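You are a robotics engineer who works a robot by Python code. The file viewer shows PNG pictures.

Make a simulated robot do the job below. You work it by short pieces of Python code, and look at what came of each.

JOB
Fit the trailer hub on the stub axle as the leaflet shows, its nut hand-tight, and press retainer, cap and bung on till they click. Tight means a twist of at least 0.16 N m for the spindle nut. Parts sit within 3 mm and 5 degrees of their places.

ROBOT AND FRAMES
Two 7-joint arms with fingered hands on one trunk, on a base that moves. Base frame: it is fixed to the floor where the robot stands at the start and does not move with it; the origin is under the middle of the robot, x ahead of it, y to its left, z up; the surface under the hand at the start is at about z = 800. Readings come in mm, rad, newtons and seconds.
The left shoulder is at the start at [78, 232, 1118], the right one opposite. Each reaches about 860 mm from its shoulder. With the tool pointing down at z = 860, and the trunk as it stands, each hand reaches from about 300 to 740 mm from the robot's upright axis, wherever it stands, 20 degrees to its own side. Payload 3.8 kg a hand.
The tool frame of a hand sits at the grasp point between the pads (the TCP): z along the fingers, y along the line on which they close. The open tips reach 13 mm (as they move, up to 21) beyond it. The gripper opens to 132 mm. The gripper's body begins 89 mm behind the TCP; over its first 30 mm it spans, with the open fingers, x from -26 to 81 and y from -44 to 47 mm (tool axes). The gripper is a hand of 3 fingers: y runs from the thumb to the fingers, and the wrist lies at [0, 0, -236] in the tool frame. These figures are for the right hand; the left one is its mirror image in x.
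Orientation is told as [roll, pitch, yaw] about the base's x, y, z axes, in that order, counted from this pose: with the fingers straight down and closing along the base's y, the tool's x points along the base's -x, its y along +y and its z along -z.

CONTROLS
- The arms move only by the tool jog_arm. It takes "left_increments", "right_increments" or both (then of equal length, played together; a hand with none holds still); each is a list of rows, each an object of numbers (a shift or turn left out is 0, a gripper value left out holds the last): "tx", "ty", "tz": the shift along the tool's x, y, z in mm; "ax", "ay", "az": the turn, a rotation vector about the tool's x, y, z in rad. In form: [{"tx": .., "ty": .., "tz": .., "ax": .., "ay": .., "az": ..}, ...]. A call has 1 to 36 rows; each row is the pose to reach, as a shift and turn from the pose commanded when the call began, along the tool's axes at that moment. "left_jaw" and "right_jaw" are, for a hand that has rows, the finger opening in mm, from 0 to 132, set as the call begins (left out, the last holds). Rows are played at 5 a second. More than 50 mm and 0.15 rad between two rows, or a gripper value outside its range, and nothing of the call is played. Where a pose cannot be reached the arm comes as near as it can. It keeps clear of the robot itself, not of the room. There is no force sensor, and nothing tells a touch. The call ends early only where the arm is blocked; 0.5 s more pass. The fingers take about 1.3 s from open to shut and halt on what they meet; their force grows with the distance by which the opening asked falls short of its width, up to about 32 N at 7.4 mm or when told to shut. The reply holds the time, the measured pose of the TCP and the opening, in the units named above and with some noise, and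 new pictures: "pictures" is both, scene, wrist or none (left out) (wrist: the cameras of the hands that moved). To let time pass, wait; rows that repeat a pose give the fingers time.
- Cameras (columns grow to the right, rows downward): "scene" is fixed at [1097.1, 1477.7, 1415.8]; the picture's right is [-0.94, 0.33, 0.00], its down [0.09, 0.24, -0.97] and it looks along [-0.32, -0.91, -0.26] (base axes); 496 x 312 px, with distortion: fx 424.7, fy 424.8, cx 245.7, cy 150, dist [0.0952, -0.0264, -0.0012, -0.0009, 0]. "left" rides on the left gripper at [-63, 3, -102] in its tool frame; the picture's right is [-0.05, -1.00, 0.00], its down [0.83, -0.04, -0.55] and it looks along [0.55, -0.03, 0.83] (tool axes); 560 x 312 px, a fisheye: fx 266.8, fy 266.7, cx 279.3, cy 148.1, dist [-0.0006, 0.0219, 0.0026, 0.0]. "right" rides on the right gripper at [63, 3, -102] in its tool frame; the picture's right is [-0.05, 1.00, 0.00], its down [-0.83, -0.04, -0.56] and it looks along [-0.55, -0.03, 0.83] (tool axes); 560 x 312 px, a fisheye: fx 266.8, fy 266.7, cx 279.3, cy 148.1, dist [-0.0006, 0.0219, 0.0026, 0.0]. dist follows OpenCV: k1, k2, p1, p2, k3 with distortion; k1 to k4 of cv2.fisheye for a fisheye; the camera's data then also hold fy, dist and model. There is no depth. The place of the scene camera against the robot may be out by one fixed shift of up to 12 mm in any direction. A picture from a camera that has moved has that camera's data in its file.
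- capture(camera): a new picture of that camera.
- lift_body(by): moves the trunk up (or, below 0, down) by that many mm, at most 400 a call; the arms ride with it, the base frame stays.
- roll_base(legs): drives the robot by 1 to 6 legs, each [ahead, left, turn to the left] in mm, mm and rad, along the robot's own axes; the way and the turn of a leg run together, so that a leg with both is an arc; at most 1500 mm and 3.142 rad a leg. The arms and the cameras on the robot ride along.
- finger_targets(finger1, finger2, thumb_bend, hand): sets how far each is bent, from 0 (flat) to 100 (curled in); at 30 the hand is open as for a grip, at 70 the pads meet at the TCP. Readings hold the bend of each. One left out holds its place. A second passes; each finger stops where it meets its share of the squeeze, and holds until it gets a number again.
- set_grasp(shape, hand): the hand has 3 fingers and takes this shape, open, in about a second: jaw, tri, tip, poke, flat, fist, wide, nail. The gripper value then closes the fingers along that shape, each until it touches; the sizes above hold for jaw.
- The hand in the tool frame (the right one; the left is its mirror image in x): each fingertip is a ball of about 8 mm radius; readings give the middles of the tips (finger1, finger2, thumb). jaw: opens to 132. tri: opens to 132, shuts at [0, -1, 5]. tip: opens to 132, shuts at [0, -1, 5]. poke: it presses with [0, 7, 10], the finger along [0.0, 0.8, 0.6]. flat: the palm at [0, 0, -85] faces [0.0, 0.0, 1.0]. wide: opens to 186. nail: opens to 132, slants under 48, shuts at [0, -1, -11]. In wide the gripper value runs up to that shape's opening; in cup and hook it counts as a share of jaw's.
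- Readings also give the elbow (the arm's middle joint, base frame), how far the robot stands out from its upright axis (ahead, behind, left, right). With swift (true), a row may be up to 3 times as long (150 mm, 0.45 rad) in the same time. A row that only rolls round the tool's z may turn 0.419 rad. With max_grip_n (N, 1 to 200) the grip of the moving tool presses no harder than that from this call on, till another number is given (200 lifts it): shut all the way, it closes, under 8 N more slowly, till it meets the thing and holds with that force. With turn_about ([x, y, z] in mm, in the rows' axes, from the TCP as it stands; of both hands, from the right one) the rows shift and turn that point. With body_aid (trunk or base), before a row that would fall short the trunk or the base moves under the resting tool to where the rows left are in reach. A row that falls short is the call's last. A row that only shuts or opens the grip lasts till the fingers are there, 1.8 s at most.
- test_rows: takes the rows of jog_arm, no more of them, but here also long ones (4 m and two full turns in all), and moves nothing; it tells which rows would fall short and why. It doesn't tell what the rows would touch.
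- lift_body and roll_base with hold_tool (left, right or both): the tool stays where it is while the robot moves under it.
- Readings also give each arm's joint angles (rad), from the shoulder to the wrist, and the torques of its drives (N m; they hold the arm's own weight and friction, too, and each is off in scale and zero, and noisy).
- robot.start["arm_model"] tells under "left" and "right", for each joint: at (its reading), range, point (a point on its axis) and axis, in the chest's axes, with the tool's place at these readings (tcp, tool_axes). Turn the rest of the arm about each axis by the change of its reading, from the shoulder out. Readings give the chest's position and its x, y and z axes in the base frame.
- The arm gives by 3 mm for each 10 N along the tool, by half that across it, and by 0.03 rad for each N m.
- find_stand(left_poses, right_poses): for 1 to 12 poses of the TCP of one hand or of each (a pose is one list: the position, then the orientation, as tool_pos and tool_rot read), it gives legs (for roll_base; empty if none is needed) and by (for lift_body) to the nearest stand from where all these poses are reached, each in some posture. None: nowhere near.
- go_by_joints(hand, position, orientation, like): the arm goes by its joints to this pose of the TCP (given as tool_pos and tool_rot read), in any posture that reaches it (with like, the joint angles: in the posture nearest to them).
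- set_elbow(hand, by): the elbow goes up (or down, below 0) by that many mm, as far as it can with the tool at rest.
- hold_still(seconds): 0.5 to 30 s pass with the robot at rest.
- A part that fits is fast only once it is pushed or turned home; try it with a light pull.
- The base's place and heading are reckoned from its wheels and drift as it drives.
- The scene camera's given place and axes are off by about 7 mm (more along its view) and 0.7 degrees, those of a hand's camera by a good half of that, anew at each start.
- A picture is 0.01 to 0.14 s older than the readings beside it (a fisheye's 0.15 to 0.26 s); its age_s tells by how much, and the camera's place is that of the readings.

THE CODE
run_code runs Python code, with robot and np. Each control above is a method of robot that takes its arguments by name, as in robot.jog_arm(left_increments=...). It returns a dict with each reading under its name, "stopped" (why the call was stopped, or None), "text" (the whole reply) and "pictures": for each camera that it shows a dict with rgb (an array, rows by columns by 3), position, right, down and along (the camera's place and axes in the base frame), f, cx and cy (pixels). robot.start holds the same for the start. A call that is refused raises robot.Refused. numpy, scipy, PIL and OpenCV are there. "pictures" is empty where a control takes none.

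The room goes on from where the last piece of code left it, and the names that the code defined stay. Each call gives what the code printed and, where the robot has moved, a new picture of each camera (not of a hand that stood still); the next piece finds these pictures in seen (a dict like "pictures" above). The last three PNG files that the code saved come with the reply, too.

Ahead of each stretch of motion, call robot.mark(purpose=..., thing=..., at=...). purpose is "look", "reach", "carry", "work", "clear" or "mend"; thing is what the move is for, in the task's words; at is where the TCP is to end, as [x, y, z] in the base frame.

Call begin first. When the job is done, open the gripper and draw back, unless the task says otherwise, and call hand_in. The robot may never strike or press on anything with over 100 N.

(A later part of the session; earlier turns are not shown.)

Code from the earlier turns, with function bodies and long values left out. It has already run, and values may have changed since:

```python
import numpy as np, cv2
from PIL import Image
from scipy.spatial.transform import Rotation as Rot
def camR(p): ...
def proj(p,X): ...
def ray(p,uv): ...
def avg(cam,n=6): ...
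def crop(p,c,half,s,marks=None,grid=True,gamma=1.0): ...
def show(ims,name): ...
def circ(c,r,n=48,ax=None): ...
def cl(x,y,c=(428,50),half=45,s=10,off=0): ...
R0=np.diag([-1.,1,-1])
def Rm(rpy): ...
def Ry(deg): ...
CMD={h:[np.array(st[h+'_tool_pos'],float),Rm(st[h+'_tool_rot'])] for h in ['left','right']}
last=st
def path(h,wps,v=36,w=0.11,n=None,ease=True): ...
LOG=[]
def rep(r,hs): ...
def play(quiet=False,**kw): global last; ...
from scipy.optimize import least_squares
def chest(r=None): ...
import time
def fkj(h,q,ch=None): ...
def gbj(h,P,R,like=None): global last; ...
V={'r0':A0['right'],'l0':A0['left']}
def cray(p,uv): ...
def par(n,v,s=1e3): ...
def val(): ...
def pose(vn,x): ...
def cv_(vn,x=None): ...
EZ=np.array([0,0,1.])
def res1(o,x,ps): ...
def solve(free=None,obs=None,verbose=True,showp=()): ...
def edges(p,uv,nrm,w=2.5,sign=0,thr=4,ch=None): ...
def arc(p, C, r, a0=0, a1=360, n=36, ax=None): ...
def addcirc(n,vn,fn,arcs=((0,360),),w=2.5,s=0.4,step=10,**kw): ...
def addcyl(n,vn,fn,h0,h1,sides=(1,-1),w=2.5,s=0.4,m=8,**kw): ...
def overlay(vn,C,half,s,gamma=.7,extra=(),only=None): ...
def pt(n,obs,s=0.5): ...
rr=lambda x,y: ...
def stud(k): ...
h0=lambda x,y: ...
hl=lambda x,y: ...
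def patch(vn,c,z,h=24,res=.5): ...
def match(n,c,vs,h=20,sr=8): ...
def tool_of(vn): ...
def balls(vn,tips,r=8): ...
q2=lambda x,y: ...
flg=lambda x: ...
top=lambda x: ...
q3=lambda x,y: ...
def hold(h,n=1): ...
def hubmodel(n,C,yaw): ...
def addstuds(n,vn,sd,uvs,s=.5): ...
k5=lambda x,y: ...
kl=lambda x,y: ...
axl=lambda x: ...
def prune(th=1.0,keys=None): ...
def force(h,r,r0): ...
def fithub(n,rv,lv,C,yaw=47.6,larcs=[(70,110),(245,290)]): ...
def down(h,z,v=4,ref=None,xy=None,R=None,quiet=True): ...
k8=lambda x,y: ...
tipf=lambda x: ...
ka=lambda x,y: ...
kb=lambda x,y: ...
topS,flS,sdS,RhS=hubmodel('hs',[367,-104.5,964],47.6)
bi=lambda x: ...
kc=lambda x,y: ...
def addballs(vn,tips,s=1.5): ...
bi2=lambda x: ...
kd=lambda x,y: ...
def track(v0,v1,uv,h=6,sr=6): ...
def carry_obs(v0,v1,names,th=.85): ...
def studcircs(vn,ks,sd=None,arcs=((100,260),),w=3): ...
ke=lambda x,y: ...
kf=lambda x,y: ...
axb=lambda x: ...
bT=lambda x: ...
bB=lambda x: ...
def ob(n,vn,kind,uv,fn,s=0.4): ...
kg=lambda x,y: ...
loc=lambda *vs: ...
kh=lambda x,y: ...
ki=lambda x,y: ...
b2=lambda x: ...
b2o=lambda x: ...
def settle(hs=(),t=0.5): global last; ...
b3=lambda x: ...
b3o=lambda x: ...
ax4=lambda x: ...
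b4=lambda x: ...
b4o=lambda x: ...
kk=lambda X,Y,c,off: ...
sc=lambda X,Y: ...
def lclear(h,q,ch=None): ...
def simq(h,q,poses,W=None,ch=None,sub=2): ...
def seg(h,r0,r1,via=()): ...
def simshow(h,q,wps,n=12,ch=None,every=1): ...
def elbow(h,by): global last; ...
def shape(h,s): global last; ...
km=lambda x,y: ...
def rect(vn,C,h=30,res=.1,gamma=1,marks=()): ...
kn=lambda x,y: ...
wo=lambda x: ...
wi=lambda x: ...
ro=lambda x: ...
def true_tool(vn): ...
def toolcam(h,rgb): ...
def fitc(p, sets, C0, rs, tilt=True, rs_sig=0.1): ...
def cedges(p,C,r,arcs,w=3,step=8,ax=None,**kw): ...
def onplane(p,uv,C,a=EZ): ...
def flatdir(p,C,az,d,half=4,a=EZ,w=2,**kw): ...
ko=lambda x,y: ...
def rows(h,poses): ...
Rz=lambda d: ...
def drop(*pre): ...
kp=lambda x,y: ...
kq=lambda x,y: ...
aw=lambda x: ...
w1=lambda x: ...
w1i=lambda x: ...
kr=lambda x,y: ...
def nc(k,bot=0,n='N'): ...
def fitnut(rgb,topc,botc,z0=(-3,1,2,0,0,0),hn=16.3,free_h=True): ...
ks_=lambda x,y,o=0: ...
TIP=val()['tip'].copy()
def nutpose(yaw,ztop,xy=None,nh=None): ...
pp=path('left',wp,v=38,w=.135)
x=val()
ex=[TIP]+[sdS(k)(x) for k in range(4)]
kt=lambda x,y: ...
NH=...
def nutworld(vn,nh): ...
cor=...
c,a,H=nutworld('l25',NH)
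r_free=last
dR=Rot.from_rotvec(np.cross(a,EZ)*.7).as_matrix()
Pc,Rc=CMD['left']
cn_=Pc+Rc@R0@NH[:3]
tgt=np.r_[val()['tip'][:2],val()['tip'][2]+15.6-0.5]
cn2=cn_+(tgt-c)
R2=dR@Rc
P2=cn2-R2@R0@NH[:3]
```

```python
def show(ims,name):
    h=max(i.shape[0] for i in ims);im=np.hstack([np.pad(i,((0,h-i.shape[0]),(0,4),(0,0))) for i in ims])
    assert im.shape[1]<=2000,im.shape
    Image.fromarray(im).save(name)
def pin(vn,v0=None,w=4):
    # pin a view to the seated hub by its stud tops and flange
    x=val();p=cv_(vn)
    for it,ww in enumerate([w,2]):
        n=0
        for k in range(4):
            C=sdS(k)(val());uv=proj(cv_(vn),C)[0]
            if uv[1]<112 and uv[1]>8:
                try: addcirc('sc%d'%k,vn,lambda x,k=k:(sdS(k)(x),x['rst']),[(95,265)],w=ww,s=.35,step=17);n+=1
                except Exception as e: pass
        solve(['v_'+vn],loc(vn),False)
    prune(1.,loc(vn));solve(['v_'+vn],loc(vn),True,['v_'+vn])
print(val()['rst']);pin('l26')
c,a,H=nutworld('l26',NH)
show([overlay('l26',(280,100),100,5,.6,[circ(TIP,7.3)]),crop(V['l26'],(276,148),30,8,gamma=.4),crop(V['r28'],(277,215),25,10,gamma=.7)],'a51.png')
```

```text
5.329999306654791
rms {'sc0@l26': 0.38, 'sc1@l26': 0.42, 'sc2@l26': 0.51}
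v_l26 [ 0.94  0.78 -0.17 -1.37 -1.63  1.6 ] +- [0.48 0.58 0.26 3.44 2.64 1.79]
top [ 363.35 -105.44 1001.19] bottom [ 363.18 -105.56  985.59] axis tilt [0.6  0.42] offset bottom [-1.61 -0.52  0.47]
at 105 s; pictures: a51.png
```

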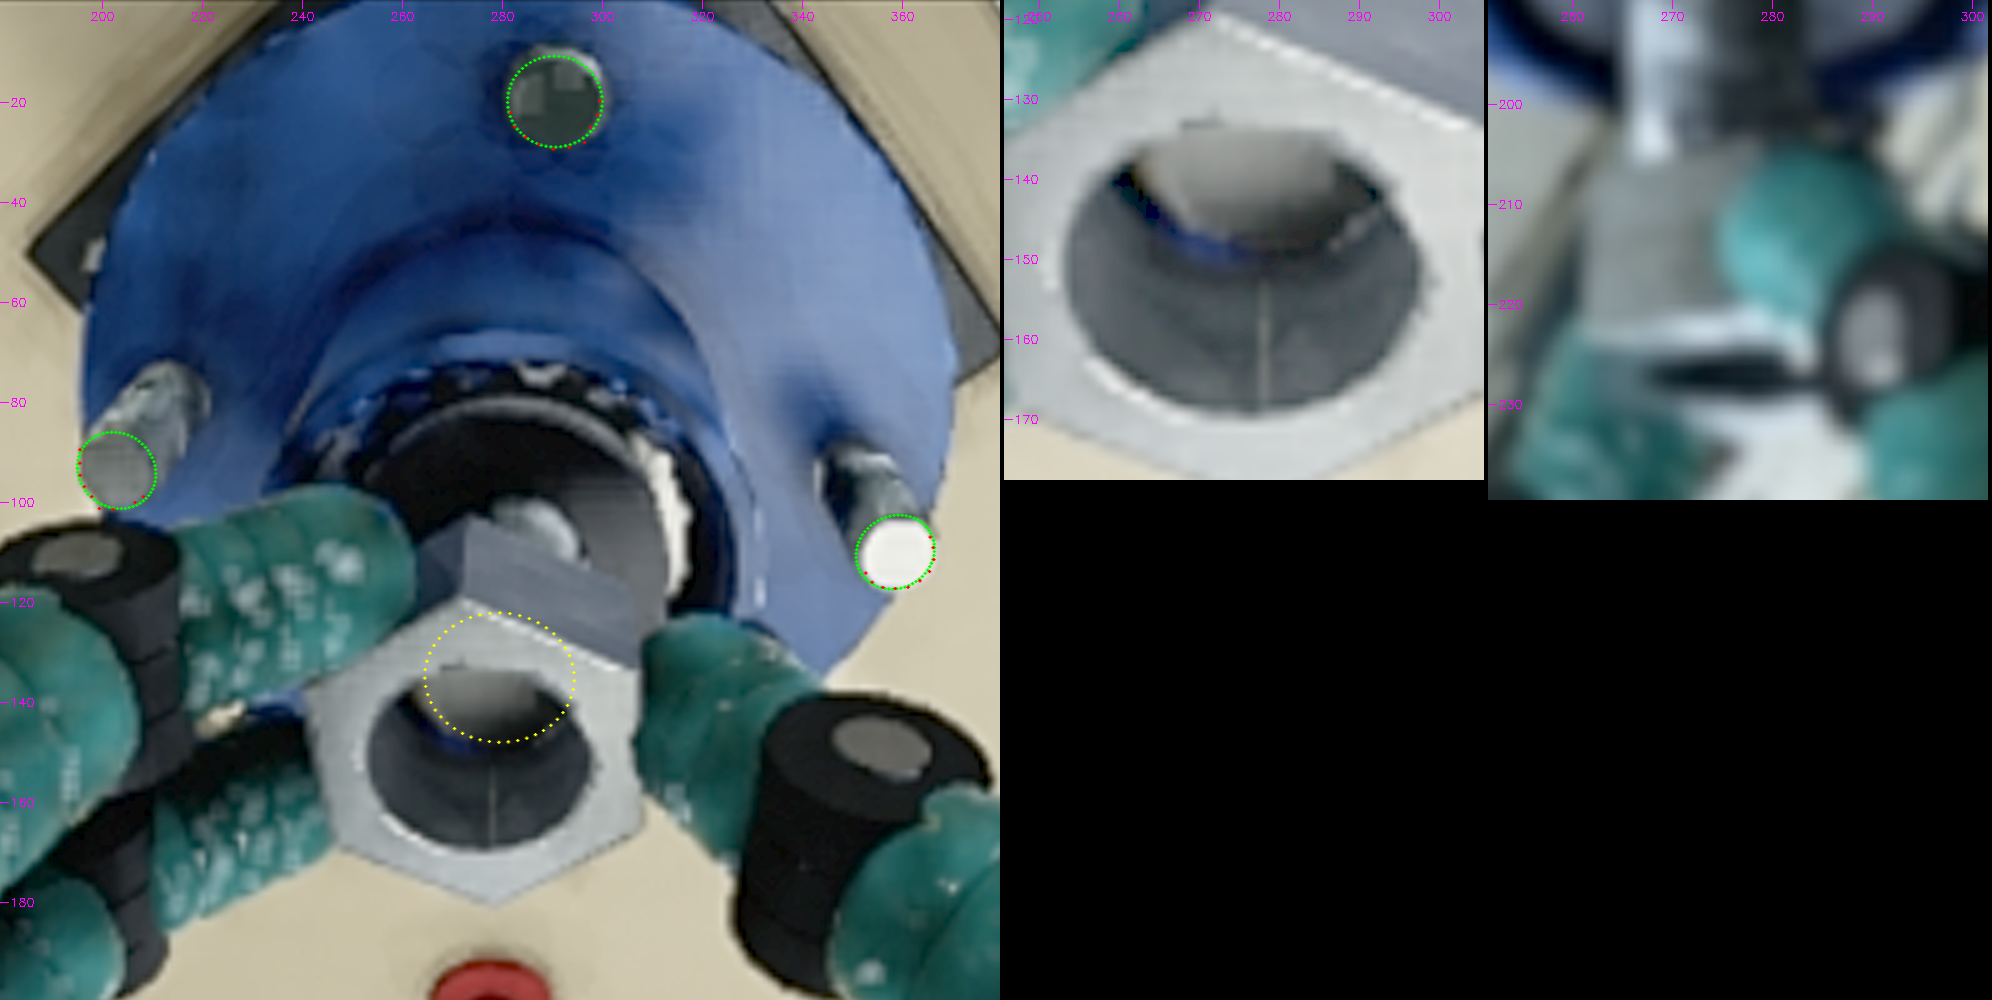

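```python
robot.mark(purpose='work',thing='spindle nut',at=[365,-105,974])
XYn=CMD['left'][0][:2]+[1.35,.4];r_free=last
for z in [994,991,988,985,982,979,976,973]:
    F,e=down('left',z,3,r_free,XYn)
    if F[2]>3.5 or e[2]>2.6: break
settle(['left']);print(force('left',last,r_free),last['left_fingertips'])
V['l27']=avg('left',8);V['r29']=avg('right',6)
show([crop(V['l27'],(280,135),60,8,gamma=.6),crop(V['r29'],(277,205),35,12,gamma=.7)],'a52.png')
```

```text
z 994.0 err [-0.11  1.33  0.2 ] F [0.2 1.1 2.2] w 23.0 rpy [  1.7  -0.9 140.1] 
z 991.0 err [-0.71  0.63  1.4 ] F [0.2 0.3 1.1] w 23.0 rpy [  1.7  -1.1 140.1] 
z 988.0 err [1.09 1.73 2.4 ] F [0.2 0.  0.7] w 23.0 rpy [  1.7  -1.1 140.1] 
z 985.0 err [-0.81  0.83  0.9 ] F [0.1 0.4 1. ] w 22.5 rpy [  1.7  -1.1 140.1] 
z 982.0 err [-2.11 -0.07  1.1 ] F [-0.1  0.3  1.7] w 22.5 rpy [  1.7  -1.1 140.1] 
z 979.0 err [-0.71  1.63 -0.6 ] F [ 0.9  0.4 -0.3] w 22.4 rpy [  1.8  -0.9 140.1] 
z 976.0 err [-0.81  1.43  2.  ] F [0.9 2.9 5.7] w 22.6 rpy [  1.8  -0.9 140.1] 
left pos [ 362.2 -102.6  978. ] err [-0.81  1.43  2.  ] rpy° [  1.78  -0.92 140.15] w 22.6 bend [66.0, 63.0, 63.0]
   q [2.635, 0.492, -1.758, 1.702, -0.88, 1.176, 2.388] tq [12.02, 4.09, 3.83, -2.14, 0.19, -0.59, 0.0] elb [333.1, 180.5, 1313.2]
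   t 110.7 stopped None chest [33.4, 0.7, 1100.4]
[0.89 2.52 4.85] [[-12.2, 14.9, 5.4], [11.7, 19.2, 5.9], [0.8, -19.9, 3.4]]
at 111 s; pictures: scene, left, a52.png
```

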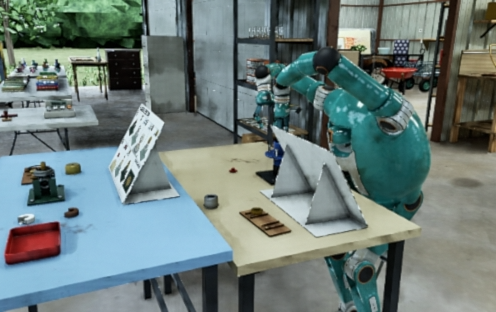

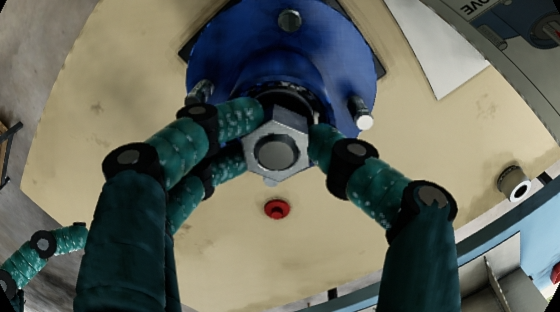

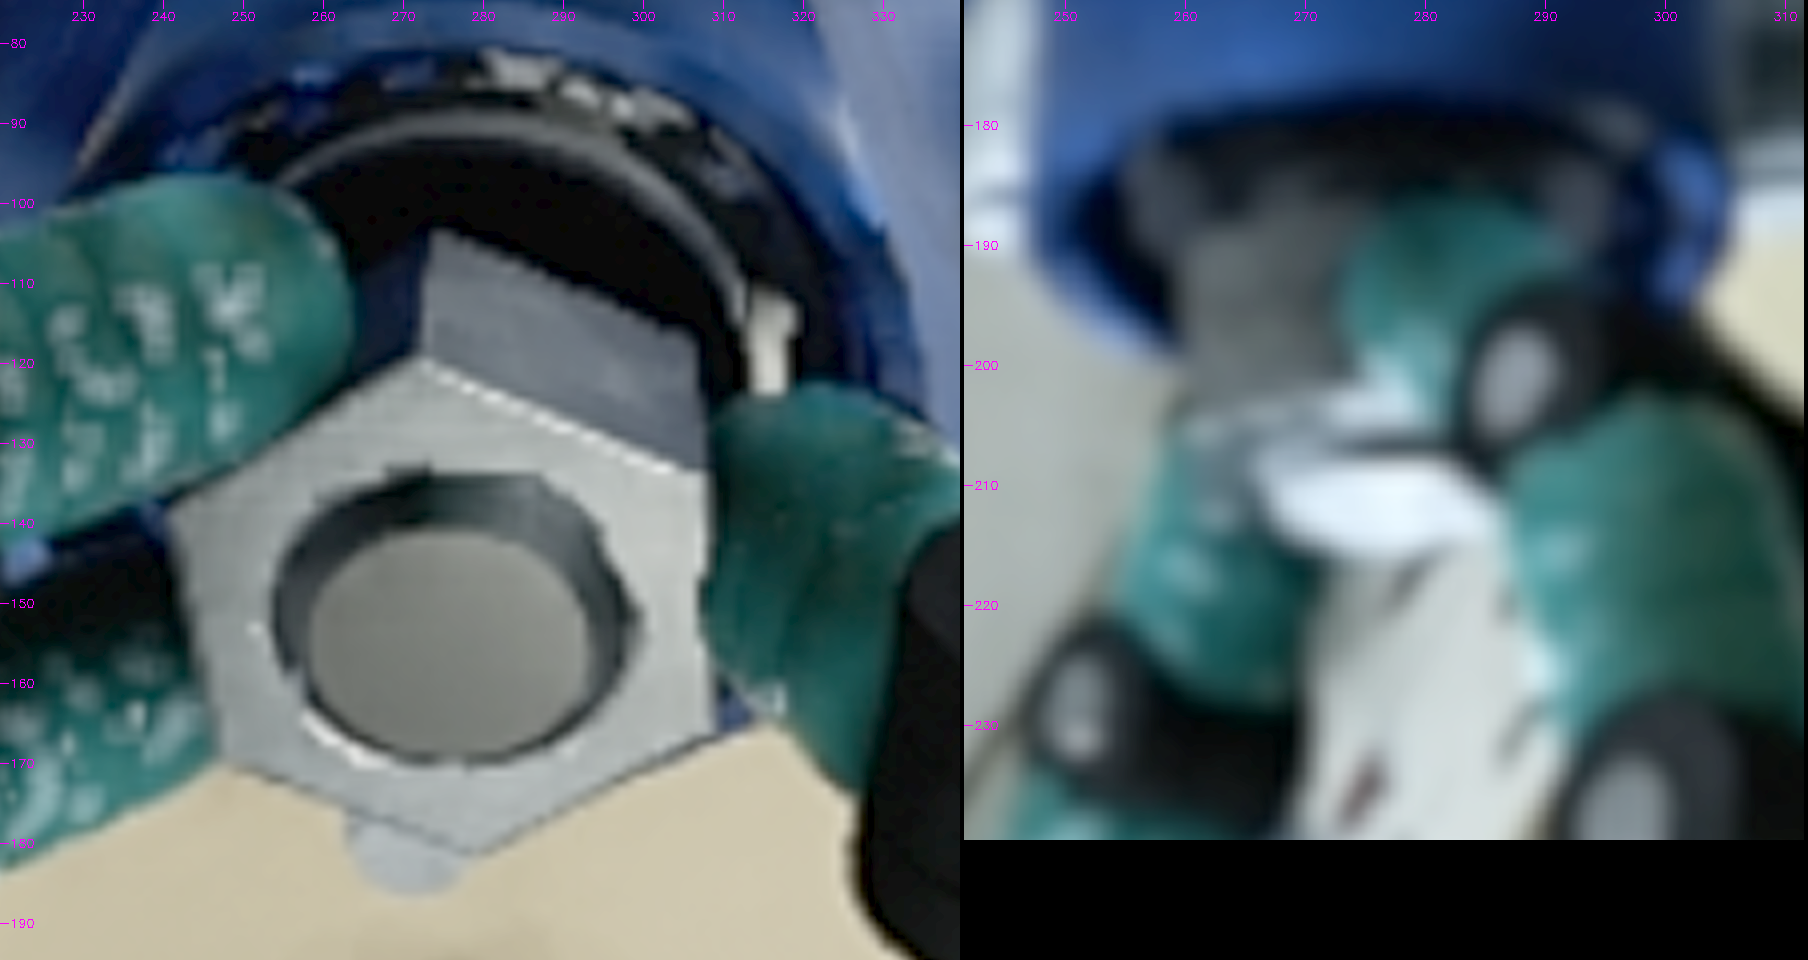

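```python
def turnpath(h,deg,piv_hand,dz=0,step=.3,dxy=(0,0)):
    Pc,Rc=CMD[h];c=Pc+Rc@R0@np.array(piv_hand);n=max(2,int(np.ceil(abs(np.radians(deg))/step*1.18)))
    t=np.arange(1,n+1)/n;a=.15;vm=1/(1-a);t=np.where(t<a,vm*t*t/(2*a),np.where(t>1-a,1-vm*(1-t)**2/(2*a),vm*(t-a/2)))
    return [(c+Rz(deg*s)@(Pc-c)+np.r_[np.array(dxy)*min(1,3*s),dz*s],Rz(deg*s)@Rc) for s in t]
def wrench(h,r,r0):
    q=np.array(r[h+'_joint angles']);Jc=fkj(h,q,chest(r))[3];return np.array(r[h+'_joint torques'])[4:]
def turn(h,deg,piv,dz=0,step=.3,dxy=(0,0),**kw):
    try: return play(quiet=True,**{h:turnpath(h,deg,piv,dz,step,dxy)},**kw)
    except robot.Refused as e:
        print('refused:',e);return play(quiet=True,**{h:turnpath(h,deg,piv,dz,.14,dxy)},**kw)
PIV=NH[:3].copy();print(PIV)
turn('left',-120,PIV,dz=-1.0,dxy=(0,.3),max_grip_n=20);settle(['left']);print(last['left_fingertips'])
V['l28']=avg('left',8);V['r30']=avg('right',6)
show([crop(V['l28'],(280,135),60,8,gamma=.6),crop(V['r30'],(277,205),35,12,gamma=.7)],'a53.png')
```

```text
[-2.81  1.16  3.14]
left pos [ 368.9 -105.7  977.4] err [1.35 0.73 2.4 ] rpy° [ 1.32 -0.8  20.23] w 24.1 bend [67.0, 64.0, 63.0]
   q [2.393, 0.466, -1.454, 1.674, -1.168, 1.456, 0.463] tq [12.17, 2.46, 4.33, -0.45, 0.65, -0.38, -0.02] elb [369.9, 183.3, 1245.7]
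   t 113.3 stopped None chest [33.6, 0.2, 1100.3]
[[-12.2, 14.2, 4.1], [12.4, 18.7, 4.4], [-0.5, -19.4, 2.5]]
at 113 s; pictures: scene, left, a53.png
```

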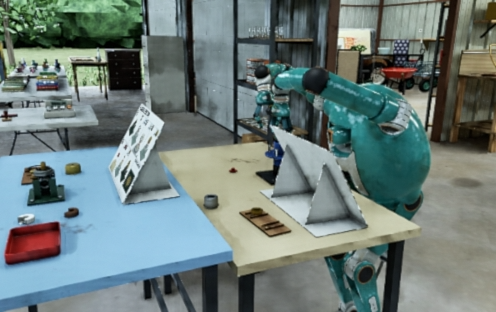

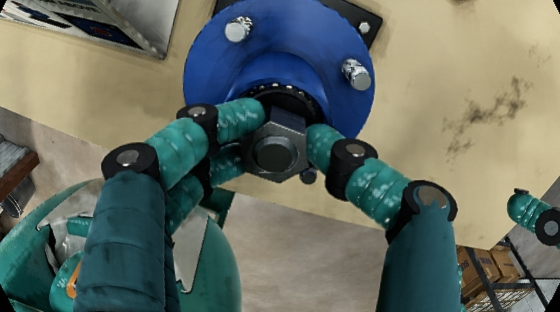

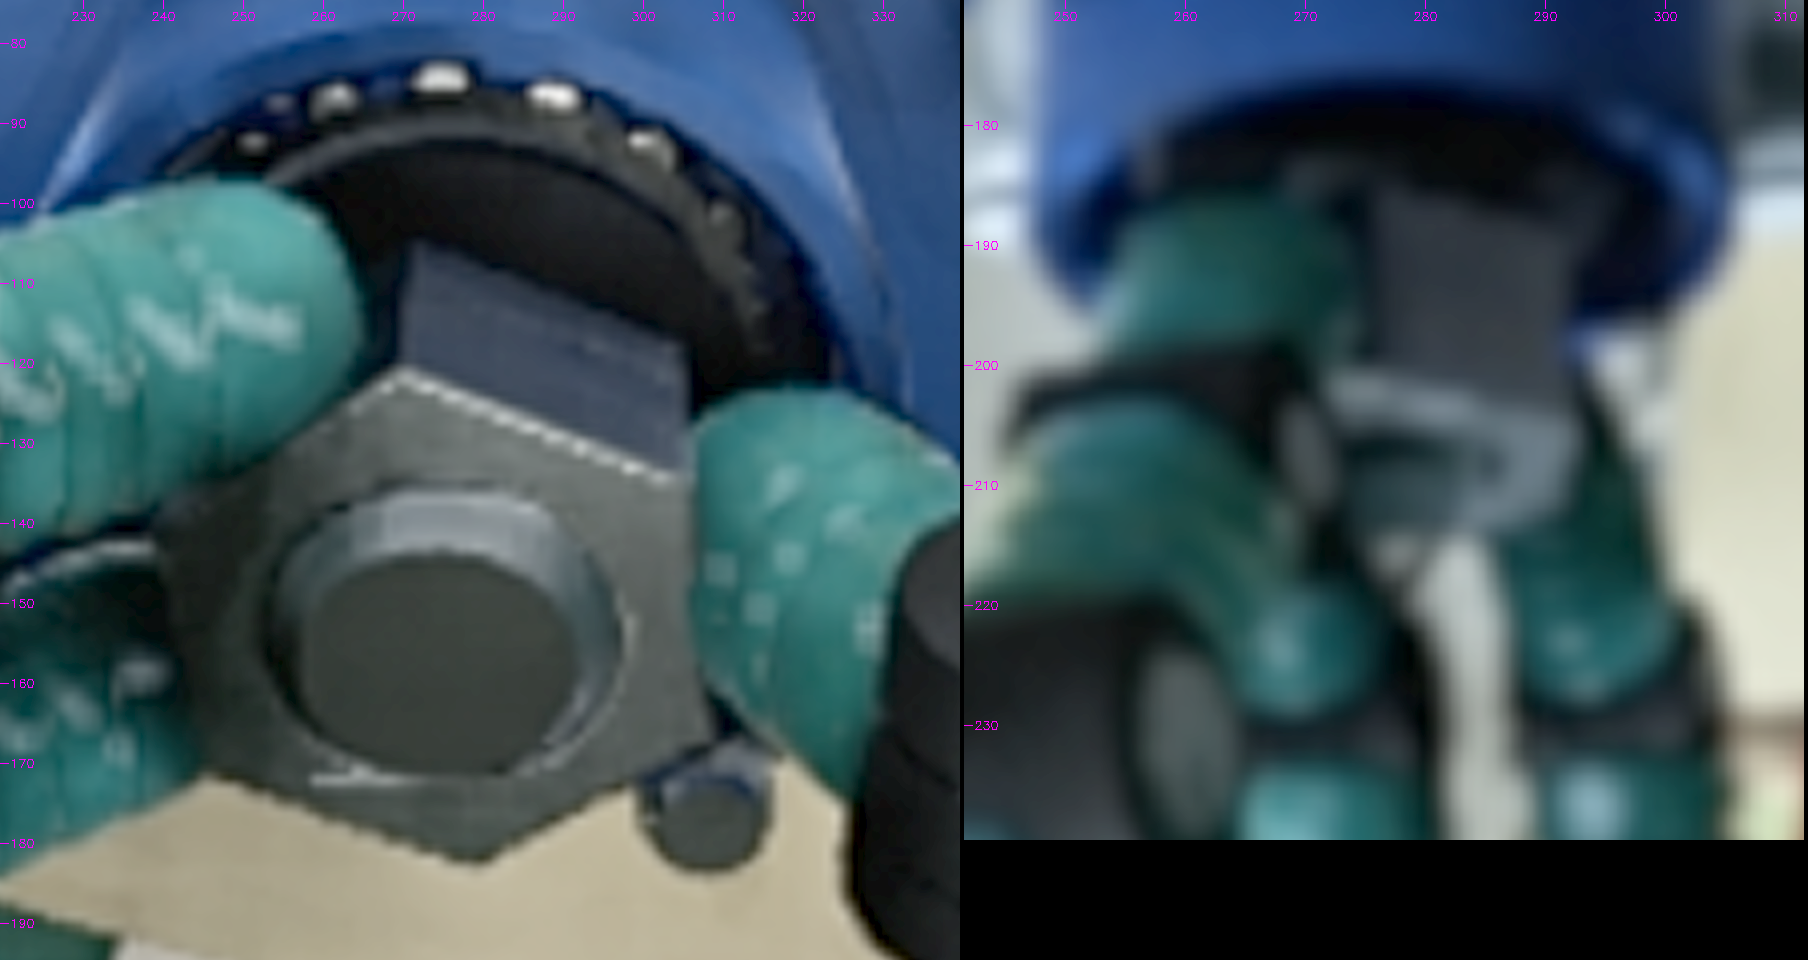

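```python
ku=lambda x,y: cl(x,y,(280,135),60,8)
def hexedges(p,z,ks,w=2.,n=7):
    R=cv2.Rodrigues(np.r_[z[3:5],0.])[0];E=[]
    for k in ks:
        A,B=[z[:3]+R@np.array([16.48*np.cos(z[5]+j*np.pi/3),16.48*np.sin(z[5]+j*np.pi/3),0]) for j in (k,k+1)]
        X=A+np.outer(np.linspace(.15,.85,n),B-A);uv=proj(p,X);tg=proj(p,X+(B-A)*.01)-uv;nr=np.stack([tg[:,1],-tg[:,0]],1);nr/=np.linalg.norm(nr,axis=1)[:,None]
        E.append((k,edges(p,uv,nr,w=w)))
    return E
def protr(rgb,z,h0,w=2.5):
    p=toolcam('left',rgb);a=cv2.Rodrigues(np.r_[z[3:5],0.])[0][:,2];C=z[:3]+a*h0
    for ww in (w,1.5):
        E=cedges(p,C,7.35,[(0,360)],ww,10,a);rc=cray(p,E);V['v']=p;ps={'v':(p['position'],camR(p))}
        s=least_squares(lambda u:res1(('v','circ',rc,lambda x:(z[:3]+a*u[0]+[0,u[1],0],u[2],a),1,None),None,ps),[h0,0,7.35],loss='soft_l1',f_scale=.3);C=z[:3]+a*s.x[0]+[0,s.x[1],0]
    print('protrusion %.2f lateral %.2f r %.2f'%tuple(s.x));return s.x[0]
n27=fitnut(V['l27']['rgb'],{0:ku(422,355),1:ku(166,508),2:ku(218,760),3:ku(478,857),4:ku(718,737),5:ku(712,475)},{0:ku(437,227),5:ku(697,330)},hn=15.6,free_h=False);protr(V['l27']['rgb'],n27,3)
n28=fitnut(V['l28']['rgb'],{0:ku(400,363),1:ku(152,522),2:ku(205,773),3:ku(476,866),4:ku(712,740),5:ku(692,480)},{0:ku(413,240),5:ku(686,342)},hn=15.6,free_h=False);protr(V['l28']['rgb'],n28,3)
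for v in ['l27','l28']: print(tool_of(v)[0])
```

```text
nut in hand [-2.04  1.    4.68] tilt [-1.94 -0.23] yaw 8.1 h 15.61 rms 0.4 sd [0.25 0.07 0.4 ]
protrusion 2.72 lateral 0.12 r 7.64
nut in hand [-2.59  1.69  4.83] tilt [-2.4   0.73] yaw 9.7 h 15.6 rms 0.34 sd [0.25 0.07 0.4 ]
protrusion 3.16 lateral -0.15 r 7.39
[ 363.5  -101.93  978.38]
[ 367.06 -104.38  976.76]
at 113 s; pictures: none, as the robot has not moved
```

```python
def piv_est(r,nh): return np.array(r['left_tool_pos'])+Rm(r['left_tool_rot'])@R0@np.array(nh[:3])
print('pivot cmd',CMD['left'][0]+CMD['left'][1]@R0@PIV,'by readings',piv_est(LOG[-3],n27),piv_est(last,n28),'by camera',[tool_of(v)[0]+tool_of(v)[1]@R0@n[:3] for v,n in [('l27',n27),('l28',n28)]])
turn('left',-170,PIV,dz=0.3,dxy=(0,0));rep(last,['left']);print(last['left_fingertips'])
V['l29']=avg('left',8);V['r31']=avg('right',6)
show([crop(V['l29'],(280,135),60,8,gamma=.6),crop(V['r31'],(277,205),35,12,gamma=.7)],'a54.png')
```

```text
pivot cmd [ 364.5  -106.39  978.13] by readings [ 363.28 -104.61  982.67] [ 365.86 -105.14  982.23] by camera [array([ 364.57, -103.95,  983.04]), array([ 364.02, -103.81,  981.58])]
left pos [ 361.2 -106.7  976.7] err [-0.28  0.18  1.4 ] rpy° [   1.38   -0.92 -149.94] w 24.1 bend [67.0, 63.0, 63.0]
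   q [2.162, 0.443, -1.183, 1.731, -1.367, 1.642, -2.405] tq [13.21, 3.85, 5.06, -0.21, -0.07, -0.16, -0.08] elb [396.6, 195.6, 1176.5]
   t 116.0 stopped None chest [33.4, 0.1, 1100.3]
[[-12.2, 14.2, 4.1], [11.9, 20.1, 3.0], [0.3, -18.0, 2.9]]
at 116 s; pictures: scene, left, a54.png
```

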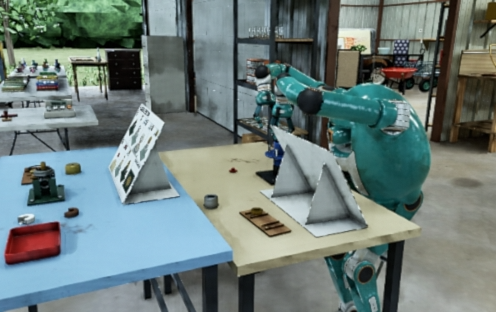

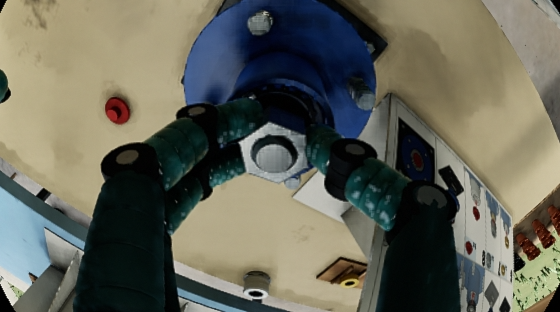

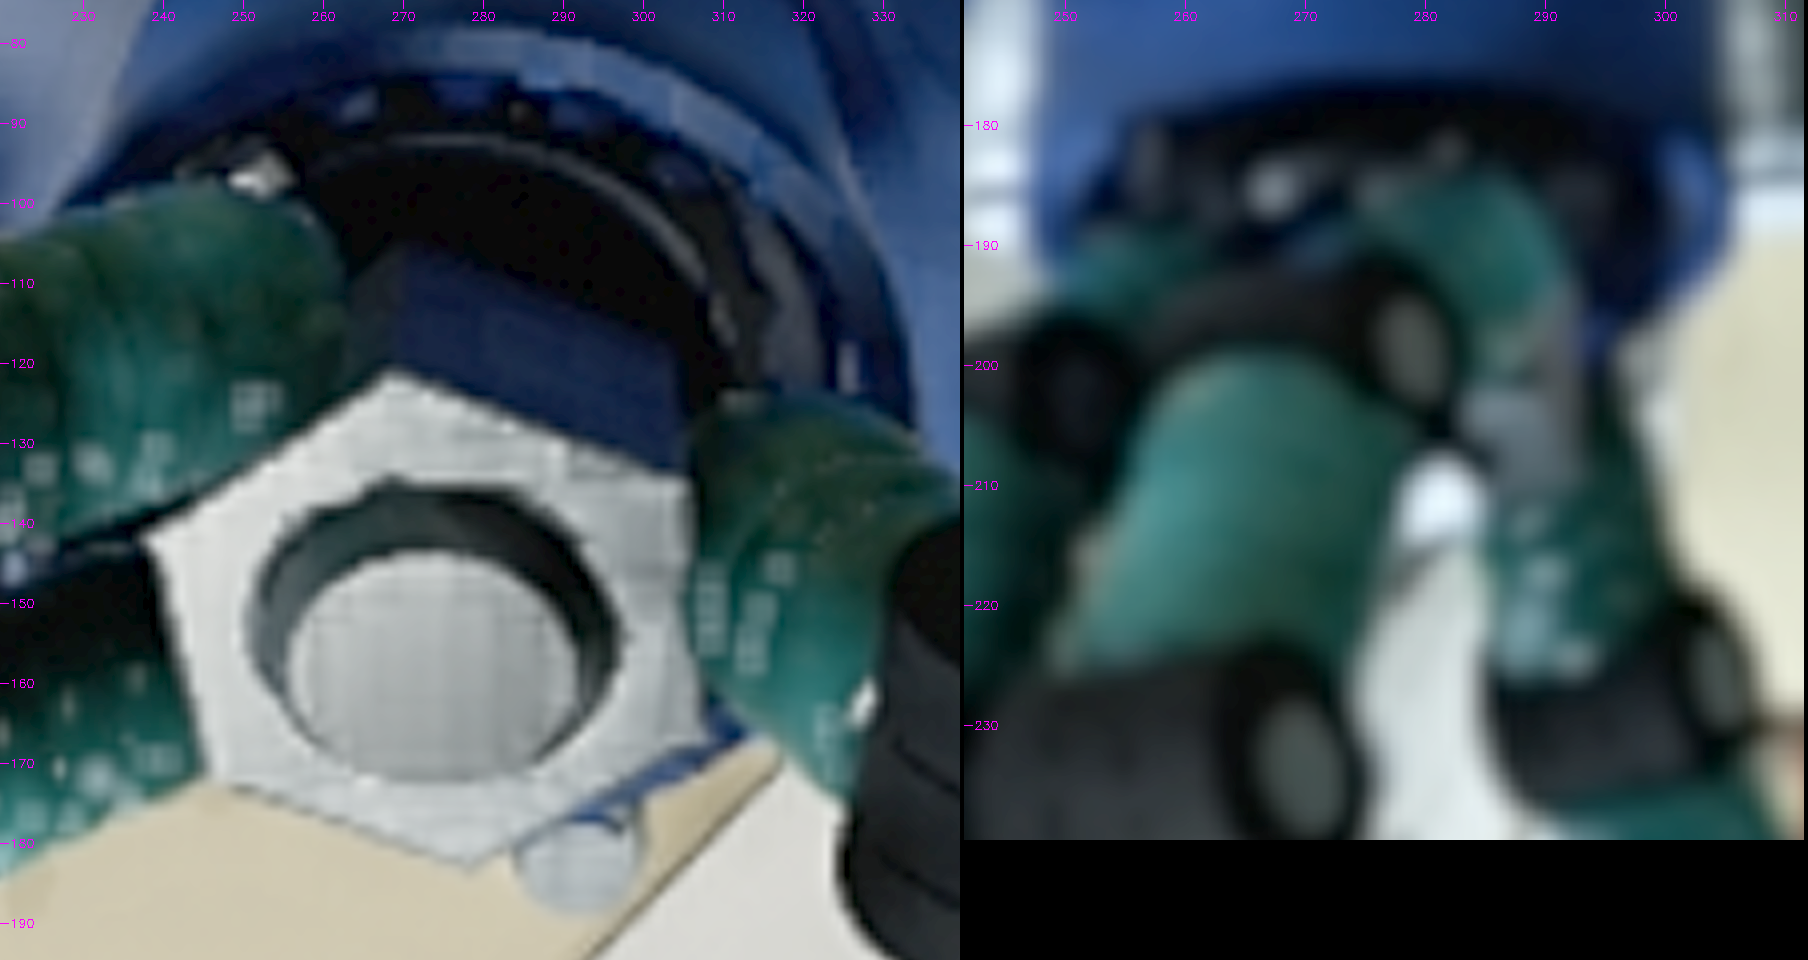

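```python
n29=fitnut(V['l29']['rgb'],{0:ku(393,365),1:ku(140,532),2:ku(207,780),3:ku(470,872),4:ku(708,745),5:ku(690,483)},{0:ku(410,245),5:ku(682,345)},hn=15.6,free_h=False);protr(V['l29']['rgb'],n29,3.5)
for v,n,pts in [('l27',n27,[(490,141),(340,177),(650,190)]),('l28',n28,[(470,142),(320,178),(630,190)]),('l29',n29,[(455,150),(330,173),(620,195)])]:
    p=toolcam('left',V[v]['rgb']);a=cv2.Rodrigues(np.r_[n[3:5],0.])[0][:,2];V['v']=p;ps={'v':(p['position'],camR(p))};rc=cray(p,[ku(*q) for q in pts])
    s=least_squares(lambda u:res1(('v','circ',rc,lambda x:(n[:3]-a*u[0]+[0,u[1],0],19.05,a),1,None),None,ps),[24,0]);print(v,'washer top below nut top',s.x)
print('clear',lclear('left',np.array(last['left_joint angles'])))
```

```text
nut in hand [-2.51  1.93  5.5 ] tilt [-2.53  0.85] yaw 10.0 h 15.6 rms 0.33 sd [0.25 0.07 0.39]
protrusion 3.32 lateral -0.07 r 7.48
l27 washer top below nut top [21.25 -1.19]
l28 washer top below nut top [23.25 -0.59]
l29 washer top below nut top [22.76 -0.12]
clear 131.36730078440212
at 116 s; pictures: none, as the robot has not moved
```

```python
CXY=np.array([364.6,-105.4])
def upright(yaw,z,off=(0,.6)):
    return np.r_[CXY,z]-Rz(yaw)@np.r_[off,0],Ry(yaw)
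def swing(h,yaw0,yaw1,z0,z1,step=.4,off=(0,.6)):
    n=max(2,int(np.ceil(abs(np.radians(yaw1-yaw0))/step*1.15)));t=np.arange(1,n+1)/n;a=.12;vm=1/(1-a);t=np.where(t<a,vm*t*t/(2*a),np.where(t>1-a,1-vm*(1-t)**2/(2*a),vm*(t-a/2)))
    return [upright(yaw0+(yaw1-yaw0)*s,z0+(z1-z0)*s,off) for s in t]
play(left=[upright(-150,979)]*3,left_jaw=44,quiet=True);print(last['left_width'])
V['l30']=avg('left',4)
play(left=swing('left',-150,160,979,980),quiet=True);settle(['left'])
V['l31']=avg('left',8);V['r32']=avg('right',6)
show([crop(V['l31'],(280,135),60,8,gamma=.6),crop(V['r32'],(277,205),35,12,gamma=.7)],'a55.png')
```

```text
45.0
left pos [ 366.  -104.8  980.3] err [1.19 0.04 0.3 ] rpy° [ -0.11   0.06 160.14] w 44.5 bend [57.0, 57.0, 56.0]
   q [2.714, 0.468, -1.829, 1.703, -0.831, 1.127, 2.712] tq [12.31, 5.85, 3.68, -2.87, -0.04, 0.0, -0.01] elb [318.9, 168.2, 1328.0]
   t 121.4 stopped None chest [33.5, 0.0, 1100.2]
at 121 s; pictures: scene, left, a55.png
```

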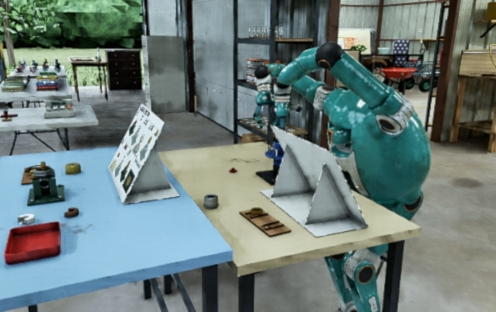

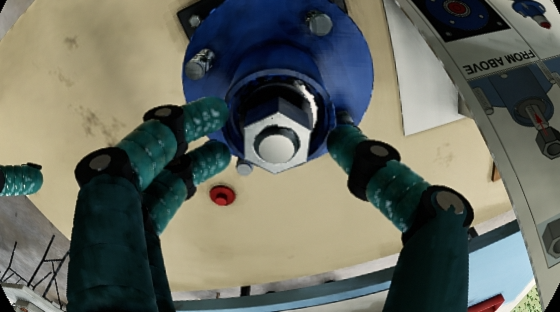

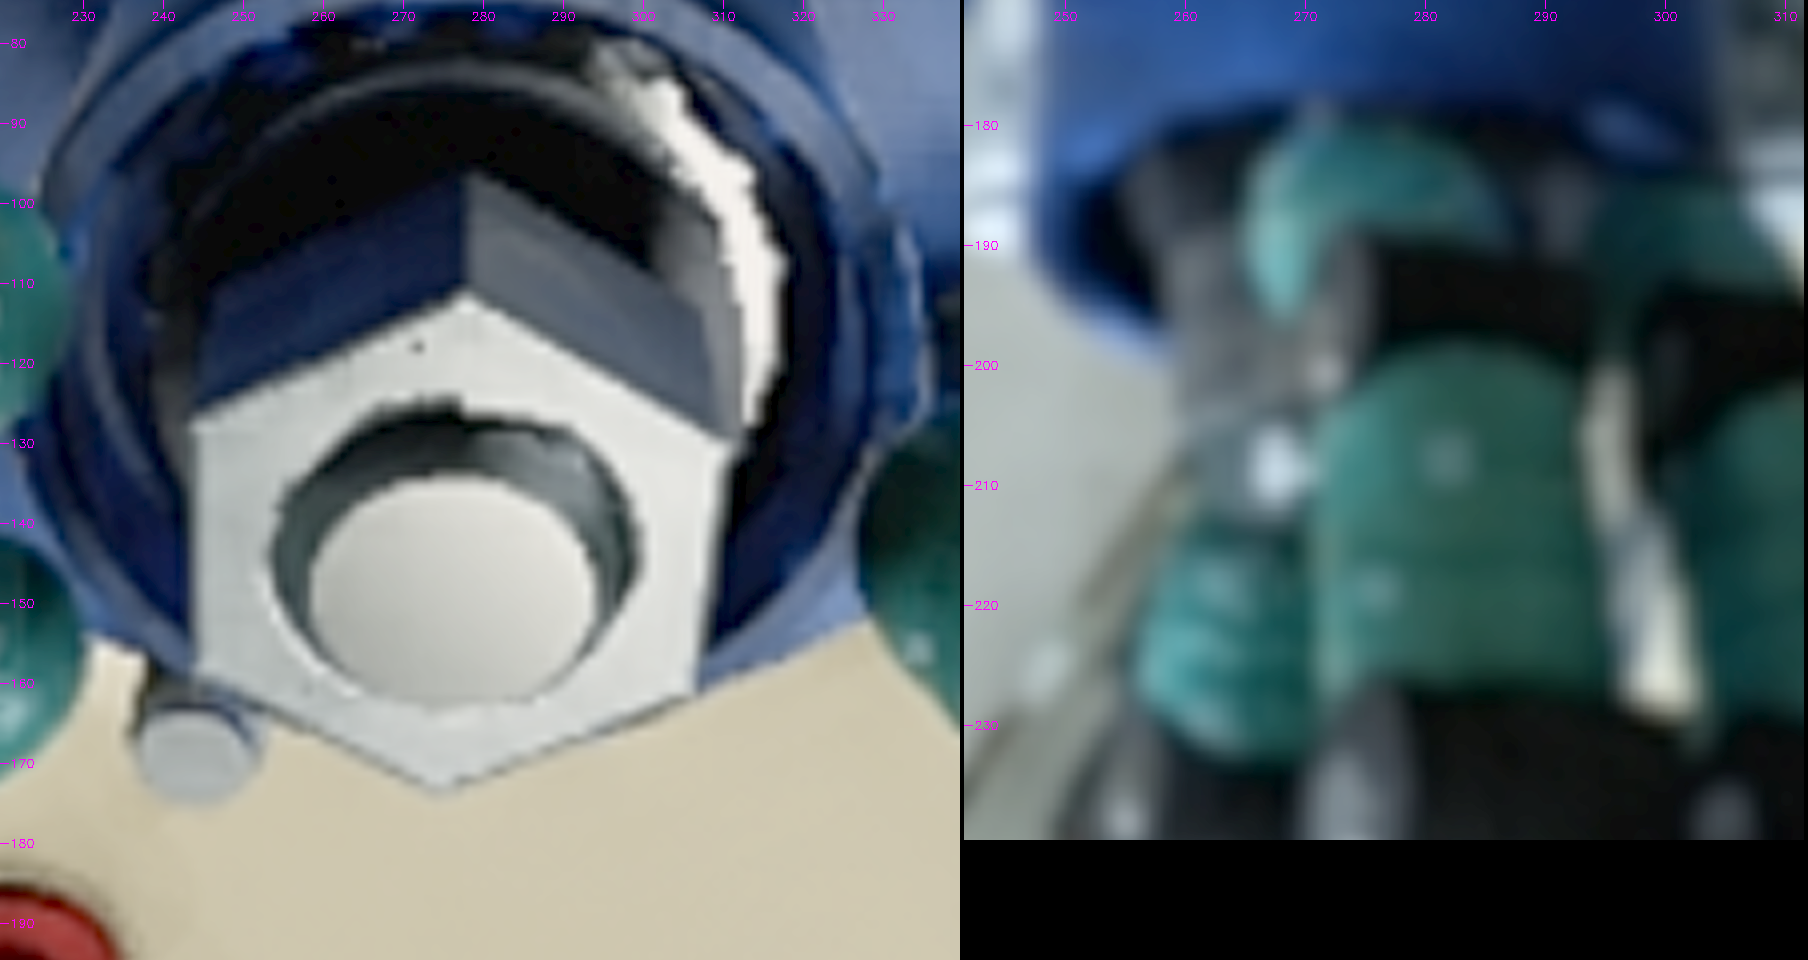

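```python
def refit(rgb,z,ks=(0,1,2,3,4,5),hub=True):
    p=toolcam('left',rgb);z=z.copy()
    for w in (3,1.5):
        E=[(k,e) for k,e in hexedges(p,z,ks,w) if len(e)];rc=[(k,np.array([ray(p,q) for q in e])) for k,e in E]
        def f(u):
            out=[]
            for k,r in rc:
                A,B=[u[:3]+np.array([16.48*np.cos(u[3]+j*np.pi/3),16.48*np.sin(u[3]+j*np.pi/3),0]) for j in (k,k+1)]
                n=np.cross(A-p['position'],B-A);out.append(267*r@n/np.linalg.norm(n))
            return np.concatenate(out)
        s=least_squares(f,np.r_[z[:3],z[5]],loss='soft_l1',f_scale=.3);z[:3]=s.x[:3];z[5]=s.x[3];z[3:5]=0
    print('nut',z[:3],'yaw %.1f'%np.degrees(z[5]),'rms %.2f'%np.sqrt(np.mean(s.fun**2)),end=' ');return z
n31=fitnut(V['l31']['rgb'],{0:ku(467,290),1:ku(187,422),2:ku(192,680),3:ku(440,797),4:ku(700,695),5:ku(733,445)},{0:ku(470,168),1:ku(210,290),5:ku(700,305)},hn=15.6,free_h=True);protr(V['l31']['rgb'],n31,3.5)
z31=refit(V['l31']['rgb'],n31);protr(V['l31']['rgb'],z31,3.5)
p=toolcam('left',V['l31']['rgb']);V['v']=p;ps={'v':(p['position'],camR(p))};rc=cray(p,[ku(*q) for q in [(465,92),(300,138),(620,140),(220,215)]])
s=least_squares(lambda u:res1(('v','circ',rc,lambda x:(z31[:3]-EZ*u[0]+[0,u[1],0],19.05,EZ),1,None),None,ps),[24,0]);print('washer top below nut top',s.x)
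print(tool_of('l31')[0]+tool_of('l31')[1]@R0@z31[:3])
show([crop(V['l31'],(500,85),75,8,gamma=.6)],'a56.png')
```

```text
nut in hand [0.38 1.04 2.5 ] tilt [ 0.91 -0.67] yaw -0.0 h 15.63 rms 0.23 sd [0.26 0.07 0.42]
protrusion 3.24 lateral 0.14 r 7.50
nut [-1.95  0.98 -1.62] yaw -0.3 rms 0.26 protrusion 3.88 lateral 0.05 r 7.70
washer top below nut top [22.79 -0.47]
[ 366.91 -105.19  977.44]
at 121 s; pictures: a56.png
```

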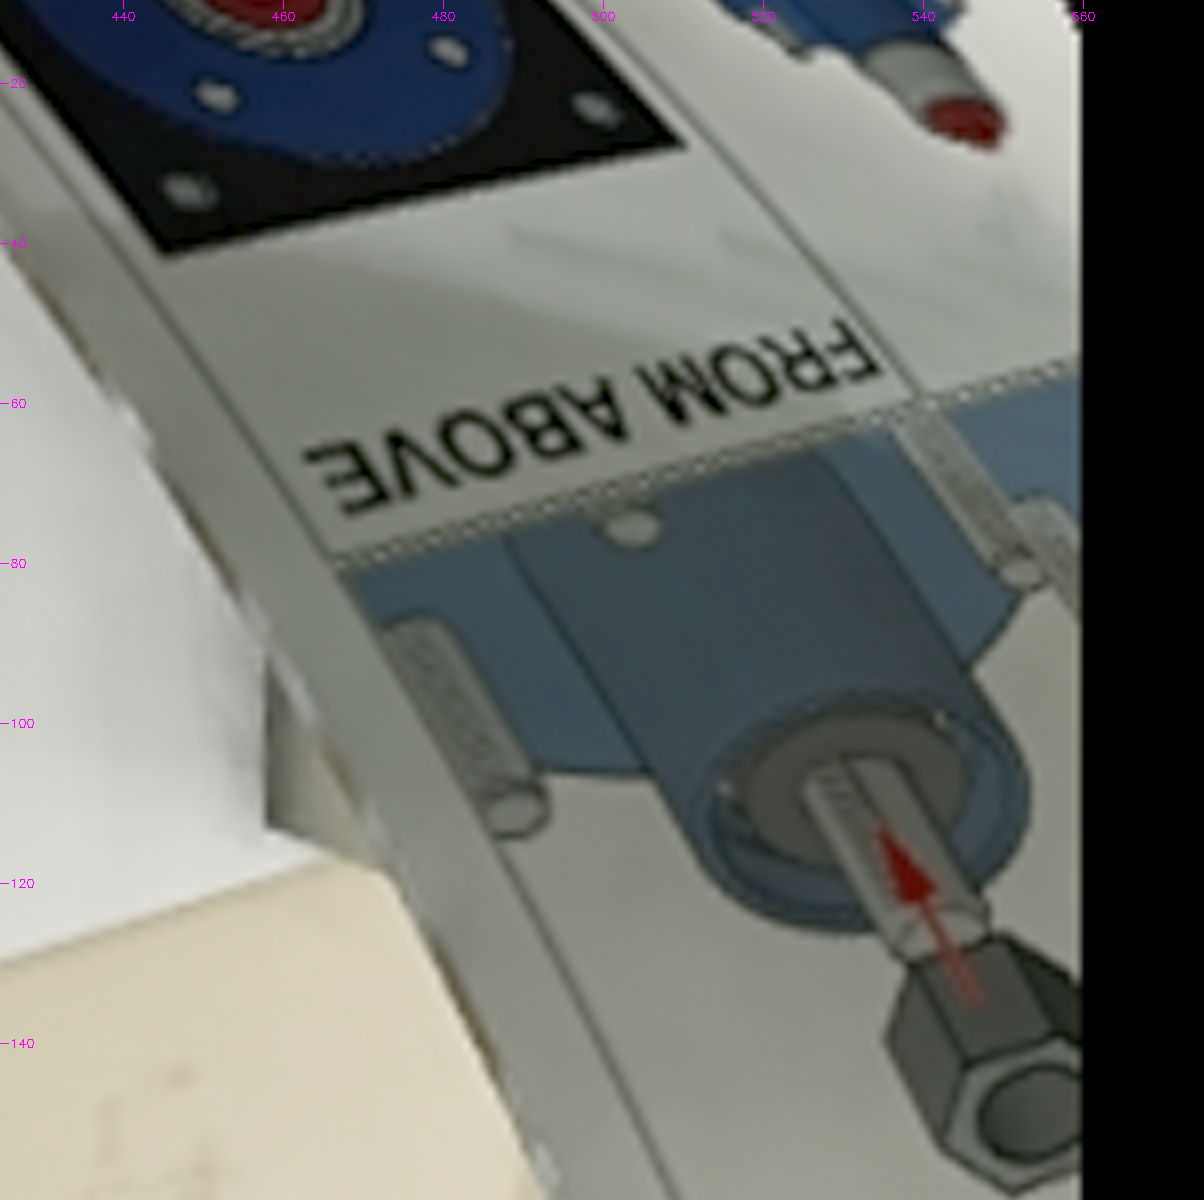

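```python
play(left=hold('left',2),left_jaw=0,max_grip_n=18);print(last['left_fingertips'])
PIV=np.array([0,.8,2.])
turn('left',-300,PIV,dz=-2.0,step=.36);settle(['left']);print(last['left_fingertips'])
V['l32']=avg('left',8);V['r33']=avg('right',6)
show([crop(V['l32'],(280,135),60,8,gamma=.6),crop(V['r33'],(277,205),35,12,gamma=.7)],'a57.png')
```

```text
left pos [ 365.9 -105.   980. ] err [ 1.09 -0.16  0.  ] rpy° [ -0.11   0.06 160.03] w 24.6 bend [63.0, 63.0, 63.0]
   q [2.712, 0.466, -1.829, 1.705, -0.833, 1.127, 2.712] tq [12.64, 6.21, 3.23, -2.88, -0.13, 0.2, -0.02] elb [318.9, 168.2, 1328.0]
   t 122.9 stopped None chest [33.5, -0.1, 1100.2]
[[-12.3, 18.6, 4.9], [11.4, 20.4, 4.6], [0.4, -19.7, 3.9]]
left pos [ 362.2 -106.   978.4] err [-1.82 -1.02  0.4 ] rpy° [   0.34    0.06 -140.37] w 23.7 bend [65.0, 63.0, 63.0]
   q [2.175, 0.433, -1.196, 1.712, -1.36, 1.656, -2.246] tq [14.61, 5.78, 5.06, -0.89, -0.14, 0.92, 0.0] elb [392.7, 190.7, 1181.4]
   t 127.4 stopped None chest [33.0, -1.6, 1100.9]
[[-12.0, 15.5, 3.7], [11.4, 20.4, 4.6], [-0.6, -19.2, 2.7]]
at 127 s; pictures: scene, left, a57.png
```

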